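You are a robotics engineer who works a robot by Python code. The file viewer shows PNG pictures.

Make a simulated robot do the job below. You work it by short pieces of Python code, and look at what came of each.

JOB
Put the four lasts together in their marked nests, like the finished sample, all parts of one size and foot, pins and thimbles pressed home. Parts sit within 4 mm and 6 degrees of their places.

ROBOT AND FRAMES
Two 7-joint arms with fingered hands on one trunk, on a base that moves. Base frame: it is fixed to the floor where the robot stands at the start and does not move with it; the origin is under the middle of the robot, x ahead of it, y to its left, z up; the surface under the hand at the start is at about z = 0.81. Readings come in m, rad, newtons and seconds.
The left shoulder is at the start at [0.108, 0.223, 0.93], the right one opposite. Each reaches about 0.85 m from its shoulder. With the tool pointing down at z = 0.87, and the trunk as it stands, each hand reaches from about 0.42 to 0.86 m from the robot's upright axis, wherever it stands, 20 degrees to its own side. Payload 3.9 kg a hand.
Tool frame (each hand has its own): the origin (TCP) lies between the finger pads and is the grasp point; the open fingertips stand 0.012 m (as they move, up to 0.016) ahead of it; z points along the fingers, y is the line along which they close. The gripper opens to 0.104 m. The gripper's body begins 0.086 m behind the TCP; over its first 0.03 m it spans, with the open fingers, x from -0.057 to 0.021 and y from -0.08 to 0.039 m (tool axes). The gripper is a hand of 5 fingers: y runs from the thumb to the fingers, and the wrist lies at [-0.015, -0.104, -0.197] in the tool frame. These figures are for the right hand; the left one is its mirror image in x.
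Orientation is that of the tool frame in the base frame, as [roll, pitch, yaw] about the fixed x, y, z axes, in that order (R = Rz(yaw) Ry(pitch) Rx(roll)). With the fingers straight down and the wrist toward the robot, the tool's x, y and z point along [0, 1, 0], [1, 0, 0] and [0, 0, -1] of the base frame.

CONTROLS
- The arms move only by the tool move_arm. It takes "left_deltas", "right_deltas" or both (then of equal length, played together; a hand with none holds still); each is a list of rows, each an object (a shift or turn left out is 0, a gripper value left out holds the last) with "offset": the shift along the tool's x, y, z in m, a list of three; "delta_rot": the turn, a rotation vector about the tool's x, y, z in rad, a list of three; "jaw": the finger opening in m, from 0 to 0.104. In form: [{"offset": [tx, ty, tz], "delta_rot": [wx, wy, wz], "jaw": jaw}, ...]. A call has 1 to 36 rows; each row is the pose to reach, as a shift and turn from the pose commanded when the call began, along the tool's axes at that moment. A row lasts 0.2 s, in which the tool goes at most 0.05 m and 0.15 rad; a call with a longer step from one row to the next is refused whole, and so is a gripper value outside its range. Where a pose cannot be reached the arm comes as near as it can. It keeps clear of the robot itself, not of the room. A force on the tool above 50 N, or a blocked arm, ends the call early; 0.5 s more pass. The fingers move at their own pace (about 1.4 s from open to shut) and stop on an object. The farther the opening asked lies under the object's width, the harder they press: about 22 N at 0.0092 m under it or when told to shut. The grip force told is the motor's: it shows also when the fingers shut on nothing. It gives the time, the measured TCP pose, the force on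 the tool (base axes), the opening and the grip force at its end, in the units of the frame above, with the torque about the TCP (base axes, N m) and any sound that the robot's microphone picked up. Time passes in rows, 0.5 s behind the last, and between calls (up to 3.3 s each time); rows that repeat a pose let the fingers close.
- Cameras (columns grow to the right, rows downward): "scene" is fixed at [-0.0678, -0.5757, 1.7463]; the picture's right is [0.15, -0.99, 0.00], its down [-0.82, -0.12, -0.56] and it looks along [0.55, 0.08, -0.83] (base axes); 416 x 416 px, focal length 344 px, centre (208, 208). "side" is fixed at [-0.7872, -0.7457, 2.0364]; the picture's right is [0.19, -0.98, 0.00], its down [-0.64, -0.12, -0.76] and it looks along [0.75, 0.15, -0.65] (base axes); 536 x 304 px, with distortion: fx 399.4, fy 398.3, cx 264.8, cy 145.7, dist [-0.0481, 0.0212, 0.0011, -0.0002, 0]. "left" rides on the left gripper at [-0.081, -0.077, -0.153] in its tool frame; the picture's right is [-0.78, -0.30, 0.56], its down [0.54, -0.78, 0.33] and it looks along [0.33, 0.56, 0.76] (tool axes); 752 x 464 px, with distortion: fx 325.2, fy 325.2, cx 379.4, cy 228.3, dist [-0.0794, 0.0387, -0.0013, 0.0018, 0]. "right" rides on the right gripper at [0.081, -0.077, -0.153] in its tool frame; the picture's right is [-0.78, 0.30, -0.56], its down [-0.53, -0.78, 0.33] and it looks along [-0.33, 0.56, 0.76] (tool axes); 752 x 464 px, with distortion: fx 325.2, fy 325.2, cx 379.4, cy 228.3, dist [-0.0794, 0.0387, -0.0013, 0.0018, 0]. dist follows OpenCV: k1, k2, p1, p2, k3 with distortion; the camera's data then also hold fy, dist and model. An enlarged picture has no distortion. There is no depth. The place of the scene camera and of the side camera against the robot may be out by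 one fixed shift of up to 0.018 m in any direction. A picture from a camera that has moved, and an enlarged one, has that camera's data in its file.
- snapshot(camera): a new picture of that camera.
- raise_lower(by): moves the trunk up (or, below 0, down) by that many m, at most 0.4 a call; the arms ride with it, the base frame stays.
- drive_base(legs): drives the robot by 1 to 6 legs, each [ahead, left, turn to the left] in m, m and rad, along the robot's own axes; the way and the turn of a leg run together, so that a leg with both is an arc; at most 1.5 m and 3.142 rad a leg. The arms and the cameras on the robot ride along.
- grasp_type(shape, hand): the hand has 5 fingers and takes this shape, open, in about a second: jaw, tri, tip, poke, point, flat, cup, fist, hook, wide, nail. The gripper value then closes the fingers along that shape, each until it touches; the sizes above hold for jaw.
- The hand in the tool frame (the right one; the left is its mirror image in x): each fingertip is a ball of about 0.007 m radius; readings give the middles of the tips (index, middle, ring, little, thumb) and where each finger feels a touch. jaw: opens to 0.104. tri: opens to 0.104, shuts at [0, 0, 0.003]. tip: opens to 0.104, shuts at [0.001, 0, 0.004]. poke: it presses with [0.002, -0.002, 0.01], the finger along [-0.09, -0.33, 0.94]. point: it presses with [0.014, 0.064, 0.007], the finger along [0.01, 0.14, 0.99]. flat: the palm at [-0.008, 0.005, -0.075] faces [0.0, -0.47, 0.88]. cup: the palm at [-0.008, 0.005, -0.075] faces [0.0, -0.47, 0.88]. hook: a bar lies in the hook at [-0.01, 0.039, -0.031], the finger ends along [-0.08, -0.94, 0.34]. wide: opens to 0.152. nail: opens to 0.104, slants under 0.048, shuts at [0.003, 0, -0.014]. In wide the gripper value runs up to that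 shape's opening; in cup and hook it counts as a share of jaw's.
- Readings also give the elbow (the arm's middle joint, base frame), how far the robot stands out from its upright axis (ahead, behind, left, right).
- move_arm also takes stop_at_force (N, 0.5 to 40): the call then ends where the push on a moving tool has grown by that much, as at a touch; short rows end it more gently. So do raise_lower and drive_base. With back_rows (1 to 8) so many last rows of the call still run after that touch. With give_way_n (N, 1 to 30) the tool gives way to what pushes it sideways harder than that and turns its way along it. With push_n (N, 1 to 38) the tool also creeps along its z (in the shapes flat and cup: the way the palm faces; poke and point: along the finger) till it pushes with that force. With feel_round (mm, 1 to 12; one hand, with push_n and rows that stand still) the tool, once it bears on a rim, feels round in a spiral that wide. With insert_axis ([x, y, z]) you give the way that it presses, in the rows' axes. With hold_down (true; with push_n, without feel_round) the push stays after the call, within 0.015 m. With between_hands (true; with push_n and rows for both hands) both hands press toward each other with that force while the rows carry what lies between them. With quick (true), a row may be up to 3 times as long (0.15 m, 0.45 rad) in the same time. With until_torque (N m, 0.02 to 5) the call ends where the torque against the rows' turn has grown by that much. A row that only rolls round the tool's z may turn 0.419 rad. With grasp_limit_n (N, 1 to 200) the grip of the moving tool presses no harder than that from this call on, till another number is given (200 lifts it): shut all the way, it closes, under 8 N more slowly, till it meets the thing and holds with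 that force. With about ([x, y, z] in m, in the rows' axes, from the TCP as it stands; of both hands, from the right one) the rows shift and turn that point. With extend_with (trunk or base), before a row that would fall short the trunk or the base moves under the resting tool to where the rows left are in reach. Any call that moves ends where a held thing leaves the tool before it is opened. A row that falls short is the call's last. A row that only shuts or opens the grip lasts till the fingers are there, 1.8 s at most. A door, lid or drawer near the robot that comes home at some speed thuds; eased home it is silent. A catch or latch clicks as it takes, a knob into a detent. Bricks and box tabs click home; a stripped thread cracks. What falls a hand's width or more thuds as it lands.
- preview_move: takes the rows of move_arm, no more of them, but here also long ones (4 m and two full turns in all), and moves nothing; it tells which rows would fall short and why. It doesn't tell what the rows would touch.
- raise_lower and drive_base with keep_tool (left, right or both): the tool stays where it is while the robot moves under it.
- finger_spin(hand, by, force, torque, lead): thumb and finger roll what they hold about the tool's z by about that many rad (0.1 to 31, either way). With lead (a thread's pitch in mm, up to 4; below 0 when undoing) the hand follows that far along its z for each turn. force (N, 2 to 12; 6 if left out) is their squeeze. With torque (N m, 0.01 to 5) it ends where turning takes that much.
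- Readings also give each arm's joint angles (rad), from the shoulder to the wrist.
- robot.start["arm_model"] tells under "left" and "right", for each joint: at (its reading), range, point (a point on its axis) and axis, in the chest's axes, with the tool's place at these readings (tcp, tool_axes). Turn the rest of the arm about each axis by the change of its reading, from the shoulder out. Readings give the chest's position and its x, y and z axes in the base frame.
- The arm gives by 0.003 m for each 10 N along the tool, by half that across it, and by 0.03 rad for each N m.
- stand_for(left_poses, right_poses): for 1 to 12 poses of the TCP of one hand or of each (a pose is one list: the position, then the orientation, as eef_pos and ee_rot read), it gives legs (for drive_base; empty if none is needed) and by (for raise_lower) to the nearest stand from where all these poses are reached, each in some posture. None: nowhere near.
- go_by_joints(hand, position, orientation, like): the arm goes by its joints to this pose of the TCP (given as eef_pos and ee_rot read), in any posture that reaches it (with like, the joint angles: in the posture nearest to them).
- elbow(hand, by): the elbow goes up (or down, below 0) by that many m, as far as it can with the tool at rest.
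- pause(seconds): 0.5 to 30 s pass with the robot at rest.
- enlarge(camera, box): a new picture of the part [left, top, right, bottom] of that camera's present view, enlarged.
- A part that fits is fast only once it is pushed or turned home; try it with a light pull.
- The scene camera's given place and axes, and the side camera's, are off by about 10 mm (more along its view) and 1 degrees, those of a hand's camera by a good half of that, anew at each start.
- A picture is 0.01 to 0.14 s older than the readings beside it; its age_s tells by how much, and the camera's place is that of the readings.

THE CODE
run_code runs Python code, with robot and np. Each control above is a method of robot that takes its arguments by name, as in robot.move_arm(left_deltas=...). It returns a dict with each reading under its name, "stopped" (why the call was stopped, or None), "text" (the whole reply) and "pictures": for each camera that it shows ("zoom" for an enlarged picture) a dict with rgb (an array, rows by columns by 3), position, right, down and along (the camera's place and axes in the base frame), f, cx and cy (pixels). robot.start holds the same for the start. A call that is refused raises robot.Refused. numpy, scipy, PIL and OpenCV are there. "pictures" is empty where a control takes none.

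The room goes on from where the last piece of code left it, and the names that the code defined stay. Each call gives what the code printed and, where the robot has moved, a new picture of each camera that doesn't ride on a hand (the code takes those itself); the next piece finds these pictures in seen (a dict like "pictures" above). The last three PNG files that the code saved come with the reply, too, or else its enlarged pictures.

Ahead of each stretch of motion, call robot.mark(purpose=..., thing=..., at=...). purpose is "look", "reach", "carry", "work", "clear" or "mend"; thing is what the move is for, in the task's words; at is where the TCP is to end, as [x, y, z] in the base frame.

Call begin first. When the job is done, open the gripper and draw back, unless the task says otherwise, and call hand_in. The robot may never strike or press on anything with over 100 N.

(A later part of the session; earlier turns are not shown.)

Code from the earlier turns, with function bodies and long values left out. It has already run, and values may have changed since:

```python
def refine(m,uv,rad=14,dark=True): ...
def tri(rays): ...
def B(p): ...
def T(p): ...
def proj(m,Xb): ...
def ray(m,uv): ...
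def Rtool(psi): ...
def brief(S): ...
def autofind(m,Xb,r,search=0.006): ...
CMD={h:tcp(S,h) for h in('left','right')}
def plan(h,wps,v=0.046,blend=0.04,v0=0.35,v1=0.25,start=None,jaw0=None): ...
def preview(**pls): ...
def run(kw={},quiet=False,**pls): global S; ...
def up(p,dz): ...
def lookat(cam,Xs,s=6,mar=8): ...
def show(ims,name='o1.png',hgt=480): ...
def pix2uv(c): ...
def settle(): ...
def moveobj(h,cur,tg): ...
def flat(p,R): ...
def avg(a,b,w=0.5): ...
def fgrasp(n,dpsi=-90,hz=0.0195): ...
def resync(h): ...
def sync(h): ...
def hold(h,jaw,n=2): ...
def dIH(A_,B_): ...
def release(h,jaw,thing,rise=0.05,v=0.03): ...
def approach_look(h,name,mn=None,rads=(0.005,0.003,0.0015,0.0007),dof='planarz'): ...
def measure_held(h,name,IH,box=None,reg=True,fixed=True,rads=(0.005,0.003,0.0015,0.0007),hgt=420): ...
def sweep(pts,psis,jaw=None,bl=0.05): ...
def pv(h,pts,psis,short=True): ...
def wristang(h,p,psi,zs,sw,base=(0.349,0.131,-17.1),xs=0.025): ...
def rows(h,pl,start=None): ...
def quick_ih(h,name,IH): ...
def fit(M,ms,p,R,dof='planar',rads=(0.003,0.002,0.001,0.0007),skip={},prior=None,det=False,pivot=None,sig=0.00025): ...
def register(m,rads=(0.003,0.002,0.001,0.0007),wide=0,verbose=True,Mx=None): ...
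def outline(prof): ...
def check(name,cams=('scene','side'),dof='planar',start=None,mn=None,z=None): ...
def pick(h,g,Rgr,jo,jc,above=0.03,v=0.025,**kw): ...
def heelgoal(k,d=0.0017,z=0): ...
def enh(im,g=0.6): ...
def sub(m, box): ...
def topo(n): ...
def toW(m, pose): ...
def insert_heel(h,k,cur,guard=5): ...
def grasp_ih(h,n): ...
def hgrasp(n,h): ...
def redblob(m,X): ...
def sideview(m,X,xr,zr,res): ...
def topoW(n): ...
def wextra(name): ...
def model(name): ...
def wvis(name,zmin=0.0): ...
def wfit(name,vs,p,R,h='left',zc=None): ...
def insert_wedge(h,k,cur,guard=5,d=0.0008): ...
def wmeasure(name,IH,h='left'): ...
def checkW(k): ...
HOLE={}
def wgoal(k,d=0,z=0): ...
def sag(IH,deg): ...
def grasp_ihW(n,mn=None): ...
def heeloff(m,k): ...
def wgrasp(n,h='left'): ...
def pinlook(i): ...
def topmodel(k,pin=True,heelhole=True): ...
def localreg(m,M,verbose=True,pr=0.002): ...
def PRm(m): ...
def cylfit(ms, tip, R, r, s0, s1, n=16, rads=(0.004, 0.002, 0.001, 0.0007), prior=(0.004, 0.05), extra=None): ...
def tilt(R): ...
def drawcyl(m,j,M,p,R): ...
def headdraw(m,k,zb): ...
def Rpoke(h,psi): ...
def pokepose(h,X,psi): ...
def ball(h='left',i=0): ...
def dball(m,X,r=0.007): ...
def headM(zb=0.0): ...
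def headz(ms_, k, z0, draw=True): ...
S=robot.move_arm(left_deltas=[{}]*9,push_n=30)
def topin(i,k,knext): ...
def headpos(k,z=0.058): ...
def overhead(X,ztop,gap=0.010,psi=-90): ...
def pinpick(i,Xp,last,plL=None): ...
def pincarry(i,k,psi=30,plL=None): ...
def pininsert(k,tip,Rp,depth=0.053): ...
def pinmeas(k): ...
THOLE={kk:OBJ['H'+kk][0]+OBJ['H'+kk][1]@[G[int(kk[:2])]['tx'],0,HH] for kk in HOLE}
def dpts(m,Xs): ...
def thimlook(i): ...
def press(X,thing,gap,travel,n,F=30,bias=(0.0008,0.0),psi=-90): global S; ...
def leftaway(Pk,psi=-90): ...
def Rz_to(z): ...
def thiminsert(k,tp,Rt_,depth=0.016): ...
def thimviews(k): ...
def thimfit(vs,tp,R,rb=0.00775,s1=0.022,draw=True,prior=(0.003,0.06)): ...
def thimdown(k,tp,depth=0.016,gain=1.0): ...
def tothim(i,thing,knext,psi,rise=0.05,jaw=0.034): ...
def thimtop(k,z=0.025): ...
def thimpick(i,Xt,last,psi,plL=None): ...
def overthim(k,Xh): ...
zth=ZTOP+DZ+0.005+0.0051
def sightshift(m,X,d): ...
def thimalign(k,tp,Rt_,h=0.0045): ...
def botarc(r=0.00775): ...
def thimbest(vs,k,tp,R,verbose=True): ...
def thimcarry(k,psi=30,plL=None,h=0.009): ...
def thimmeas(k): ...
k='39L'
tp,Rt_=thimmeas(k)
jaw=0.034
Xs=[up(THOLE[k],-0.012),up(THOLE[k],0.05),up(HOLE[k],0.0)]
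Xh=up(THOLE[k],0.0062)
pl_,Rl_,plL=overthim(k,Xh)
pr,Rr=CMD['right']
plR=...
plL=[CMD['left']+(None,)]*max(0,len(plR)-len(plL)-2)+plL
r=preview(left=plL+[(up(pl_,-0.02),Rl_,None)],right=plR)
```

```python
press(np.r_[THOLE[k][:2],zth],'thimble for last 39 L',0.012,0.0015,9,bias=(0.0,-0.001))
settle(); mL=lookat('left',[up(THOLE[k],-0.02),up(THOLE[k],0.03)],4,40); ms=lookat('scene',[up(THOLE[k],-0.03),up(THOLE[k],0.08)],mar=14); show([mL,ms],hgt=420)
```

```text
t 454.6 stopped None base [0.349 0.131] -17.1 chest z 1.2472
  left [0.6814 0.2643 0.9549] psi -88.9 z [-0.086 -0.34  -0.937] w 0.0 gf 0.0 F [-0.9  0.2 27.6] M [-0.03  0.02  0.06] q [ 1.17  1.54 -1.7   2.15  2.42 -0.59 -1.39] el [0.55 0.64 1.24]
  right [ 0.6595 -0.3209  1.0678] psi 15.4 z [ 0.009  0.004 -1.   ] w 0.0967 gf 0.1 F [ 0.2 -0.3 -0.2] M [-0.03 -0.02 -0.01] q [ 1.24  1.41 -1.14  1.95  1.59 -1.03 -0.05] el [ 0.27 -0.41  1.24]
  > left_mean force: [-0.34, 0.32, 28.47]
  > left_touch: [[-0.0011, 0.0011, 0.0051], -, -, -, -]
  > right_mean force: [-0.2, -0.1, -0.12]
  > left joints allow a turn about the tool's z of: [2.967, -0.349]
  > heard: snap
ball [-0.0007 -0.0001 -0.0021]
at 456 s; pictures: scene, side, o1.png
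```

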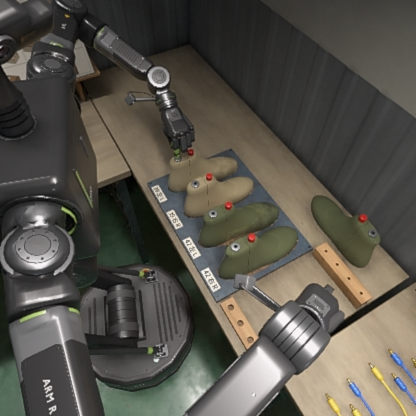

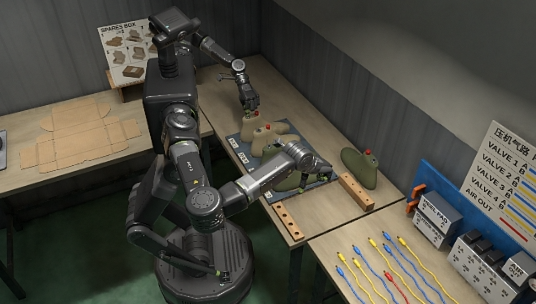

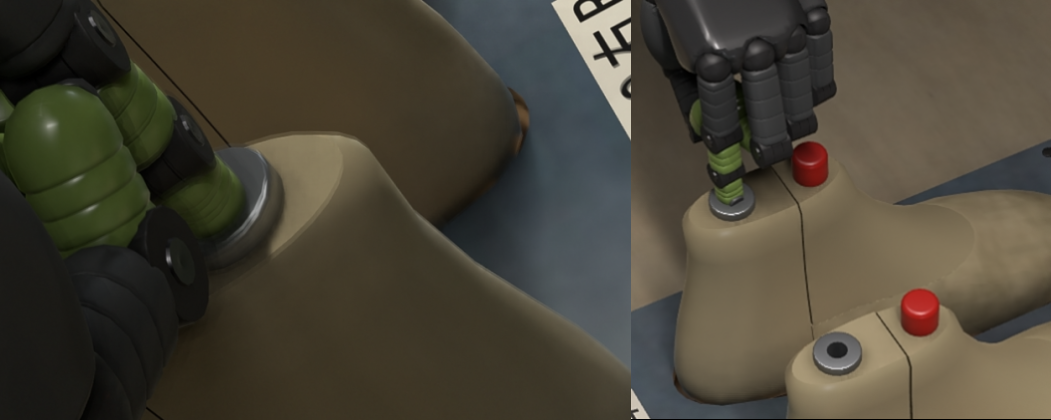

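```python
Pk=B([0.78,0.48,1.09]); robot.mark(purpose='clear',thing='thimble for last 39 L',at=Pk.tolist())
run(left=leftaway(Pk)); S=robot.grasp_type(shape='jaw',hand='left'); brief(S); sync('left'); settle()
allX=[up(HOLE[kk],z) for kk in HOLE for z in (0.03,-0.14)]+[B([0.61,-0.13,0.8]),B([0.89,-0.13,0.8]),B([0.61,0.32,0.8]),B([0.89,0.32,0.8])]
mS=lookat('scene',allX,6,6); mL=lookat('left',allX,3,6); mR=lookat('right',allX,3,6)
show([mS],'o1.png',hgt=950); show([mL],'o2.png',hgt=700); show([mR],'o3.png',hgt=700)
```

```text
left rows 10 err mm [-1.8  2.  -5.3] mrad [-1.   0.9 -1.5]
t 459.1 stopped None base [0.349 0.131] -17.1 chest z 1.2462
  left [0.7782 0.482  1.0847] psi -89.1 z [-0.091 -0.331 -0.939] w 0.0 gf 0.1 F [-0.3 -0.2 -0.1] M [-0.03  0.01 -0.01] q [ 1.37  1.69 -1.43  1.5   2.58 -1.51 -1.49] el [0.51 0.66 1.25]
  right [ 0.6617 -0.3198  1.0687] psi 15.4 z [ 0.008  0.002 -1.   ] w 0.0967 gf 0.0 F [-0.1  1.   0.3] M [0.01 0.03 0.  ] q [ 1.24  1.42 -1.14  1.95  1.59 -1.03 -0.05] el [ 0.27 -0.41  1.23]
  > left joints allow a turn about the tool's z of: [0.873, -4.712]
t 460.1 stopped None base [0.349 0.131] -17.1 chest z 1.2462
  left [0.7782 0.4818 1.0845] psi -89.0 z [-0.091 -0.328 -0.94 ] w 0.0923 gf 0.1 F [-0.1 -0.   0.8] M [ 0.02 -0.02 -0.03] q [ 1.37  1.69 -1.43  1.5   2.58 -1.51 -1.49] el [0.51 0.66 1.25]
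  right [ 0.6618 -0.3198  1.0686] psi 15.4 z [ 0.008  0.002 -1.   ] w 0.0967 gf 0.1 F [-0.4 -0.2 -0.3] M [0.03 0.02 0.  ] q [ 1.24  1.42 -1.14  1.95  1.59 -1.03 -0.05] el [ 0.27 -0.41  1.23]
at 465 s; pictures: scene, side, o1.png, o2.png, o3.png
```

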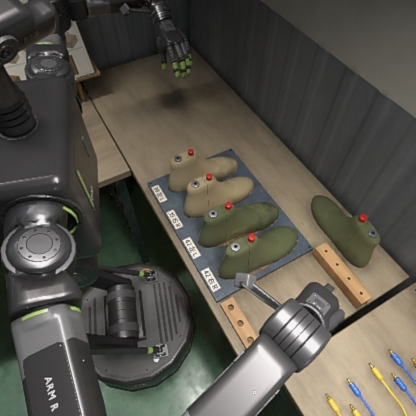

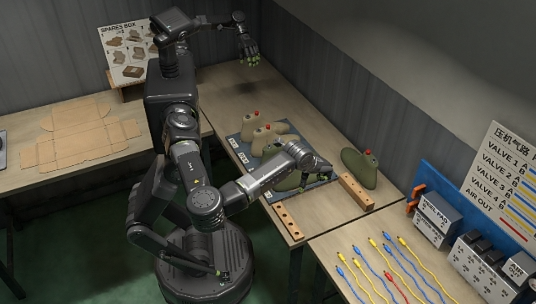

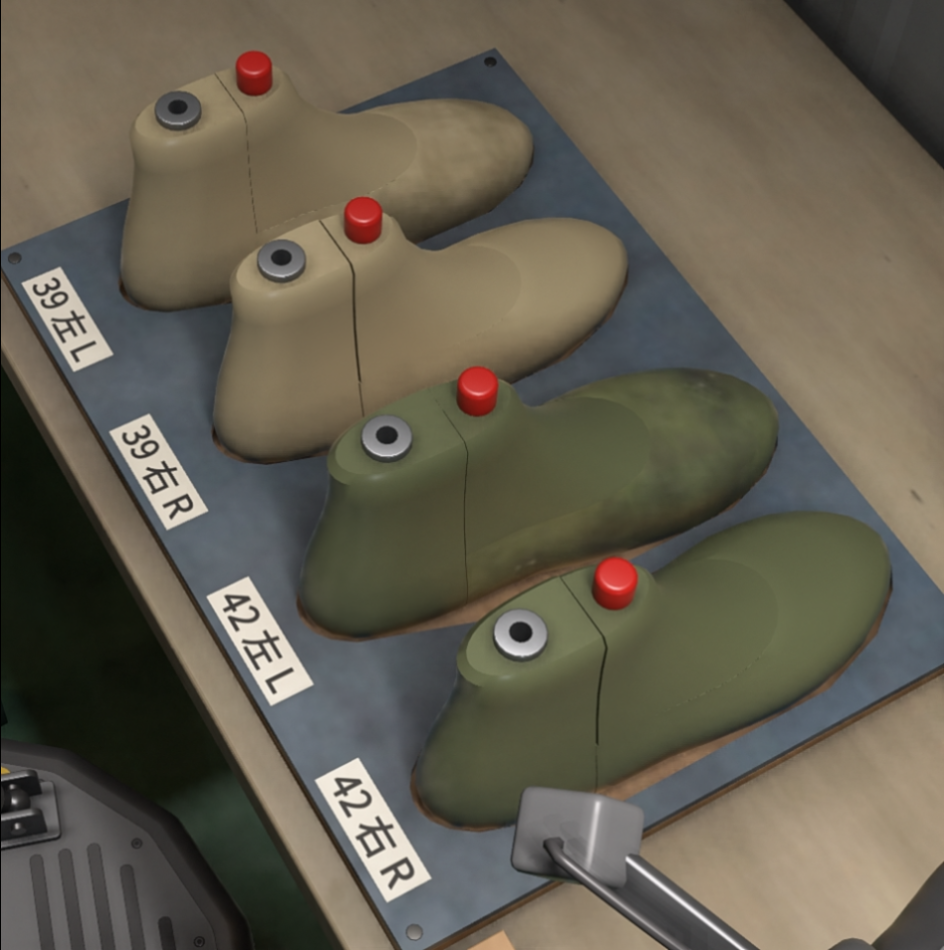

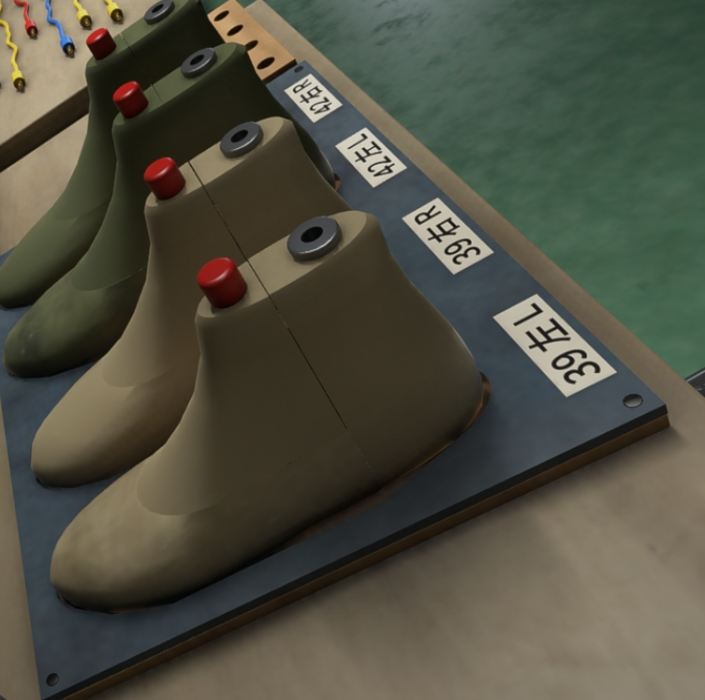

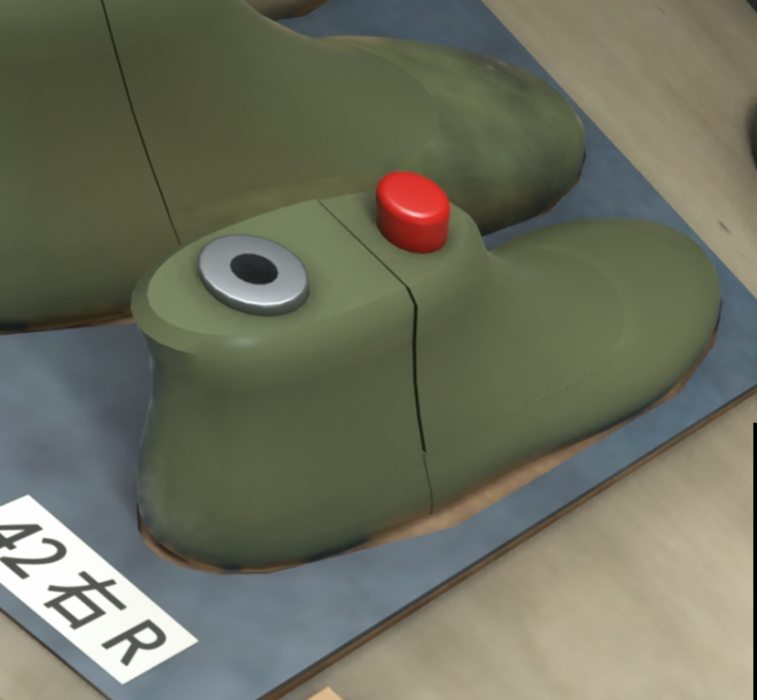

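```python
for kk in ['39L','39R','42L','42R']:
    Xs=[up(THOLE[kk],-0.012),up(THOLE[kk],0.03),up(HOLE[kk],0.025),up(HOLE[kk],-0.01)]
    hc='right' if kk=='42R' else 'left'
    raw=[lookat(hc,Xs,6,20),lookat('scene',Xs,mar=12)]+([lookat('side',Xs,mar=12)] if kk[:2]=='39' else [])
    vs=[localreg(m,topmodel(kk,pin=False,heelhole=False),verbose=(m['cam']=='scene'),pr=0.002) for m in raw]
    rr=[]
    for m in vs:
        f=autofind(m,up(THOLE[kk],0.005),0.00475,0.003)
        rr.append(ray(m,f[0] if f else refine(m,tuple(int(a) for a in proj(m,up(THOLE[kk],0.005))),0.007*m['f']/np.linalg.norm(THOLE[kk]-PRm(m)[0]))[0]))
    fp=[(m,redblob(m,up(HOLE[kk],0.0075))) for m in vs]; fp=[ray(m,a[0]) for m,a in fp if a]
    print(kk,'thimble top',np.round((T(tri(rr))-T(THOLE[kk]))*1000,1),'pin head centre',np.round((T(tri(fp))-T(HOLE[kk]))*1000,1))
msam=lookat('scene',[B([0.98,-0.02,0.8]),B([1.08,-0.29,0.8]),B([1.03,-0.2,0.97])],mar=8); show([msam],hgt=500)
```

```text
scene shift [-0.8  0.6  0.6] [(32, 34)]
39L thimble top [ 0.  -0.2  5. ] pin head centre [-0.3 -0.2  7.7]
   scene shift [-0.1 -0.1  0.1] [(35, 39)]
39R thimble top [-0.   0.1  5.1] pin head centre [ 0.2 -0.9  7.8]
   scene shift [ 0.   0.2 -0. ] [(34, 35)]
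42L thimble top [-0.1  0.   5.2] pin head centre [ 0.2 -1.4  8.1]
   scene shift [-0.1  0.1  0.2] [(35, 35)]
42R thimble top [-0.3 -0.   5.2] pin head centre [-0.5 -1.   7.6]
at 471 s; pictures: o1.png
```

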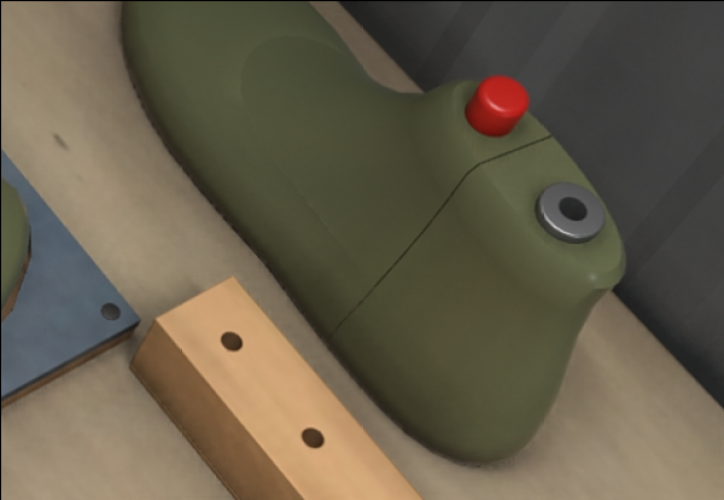

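Request:
hand_in()

```text
Handed in.
```

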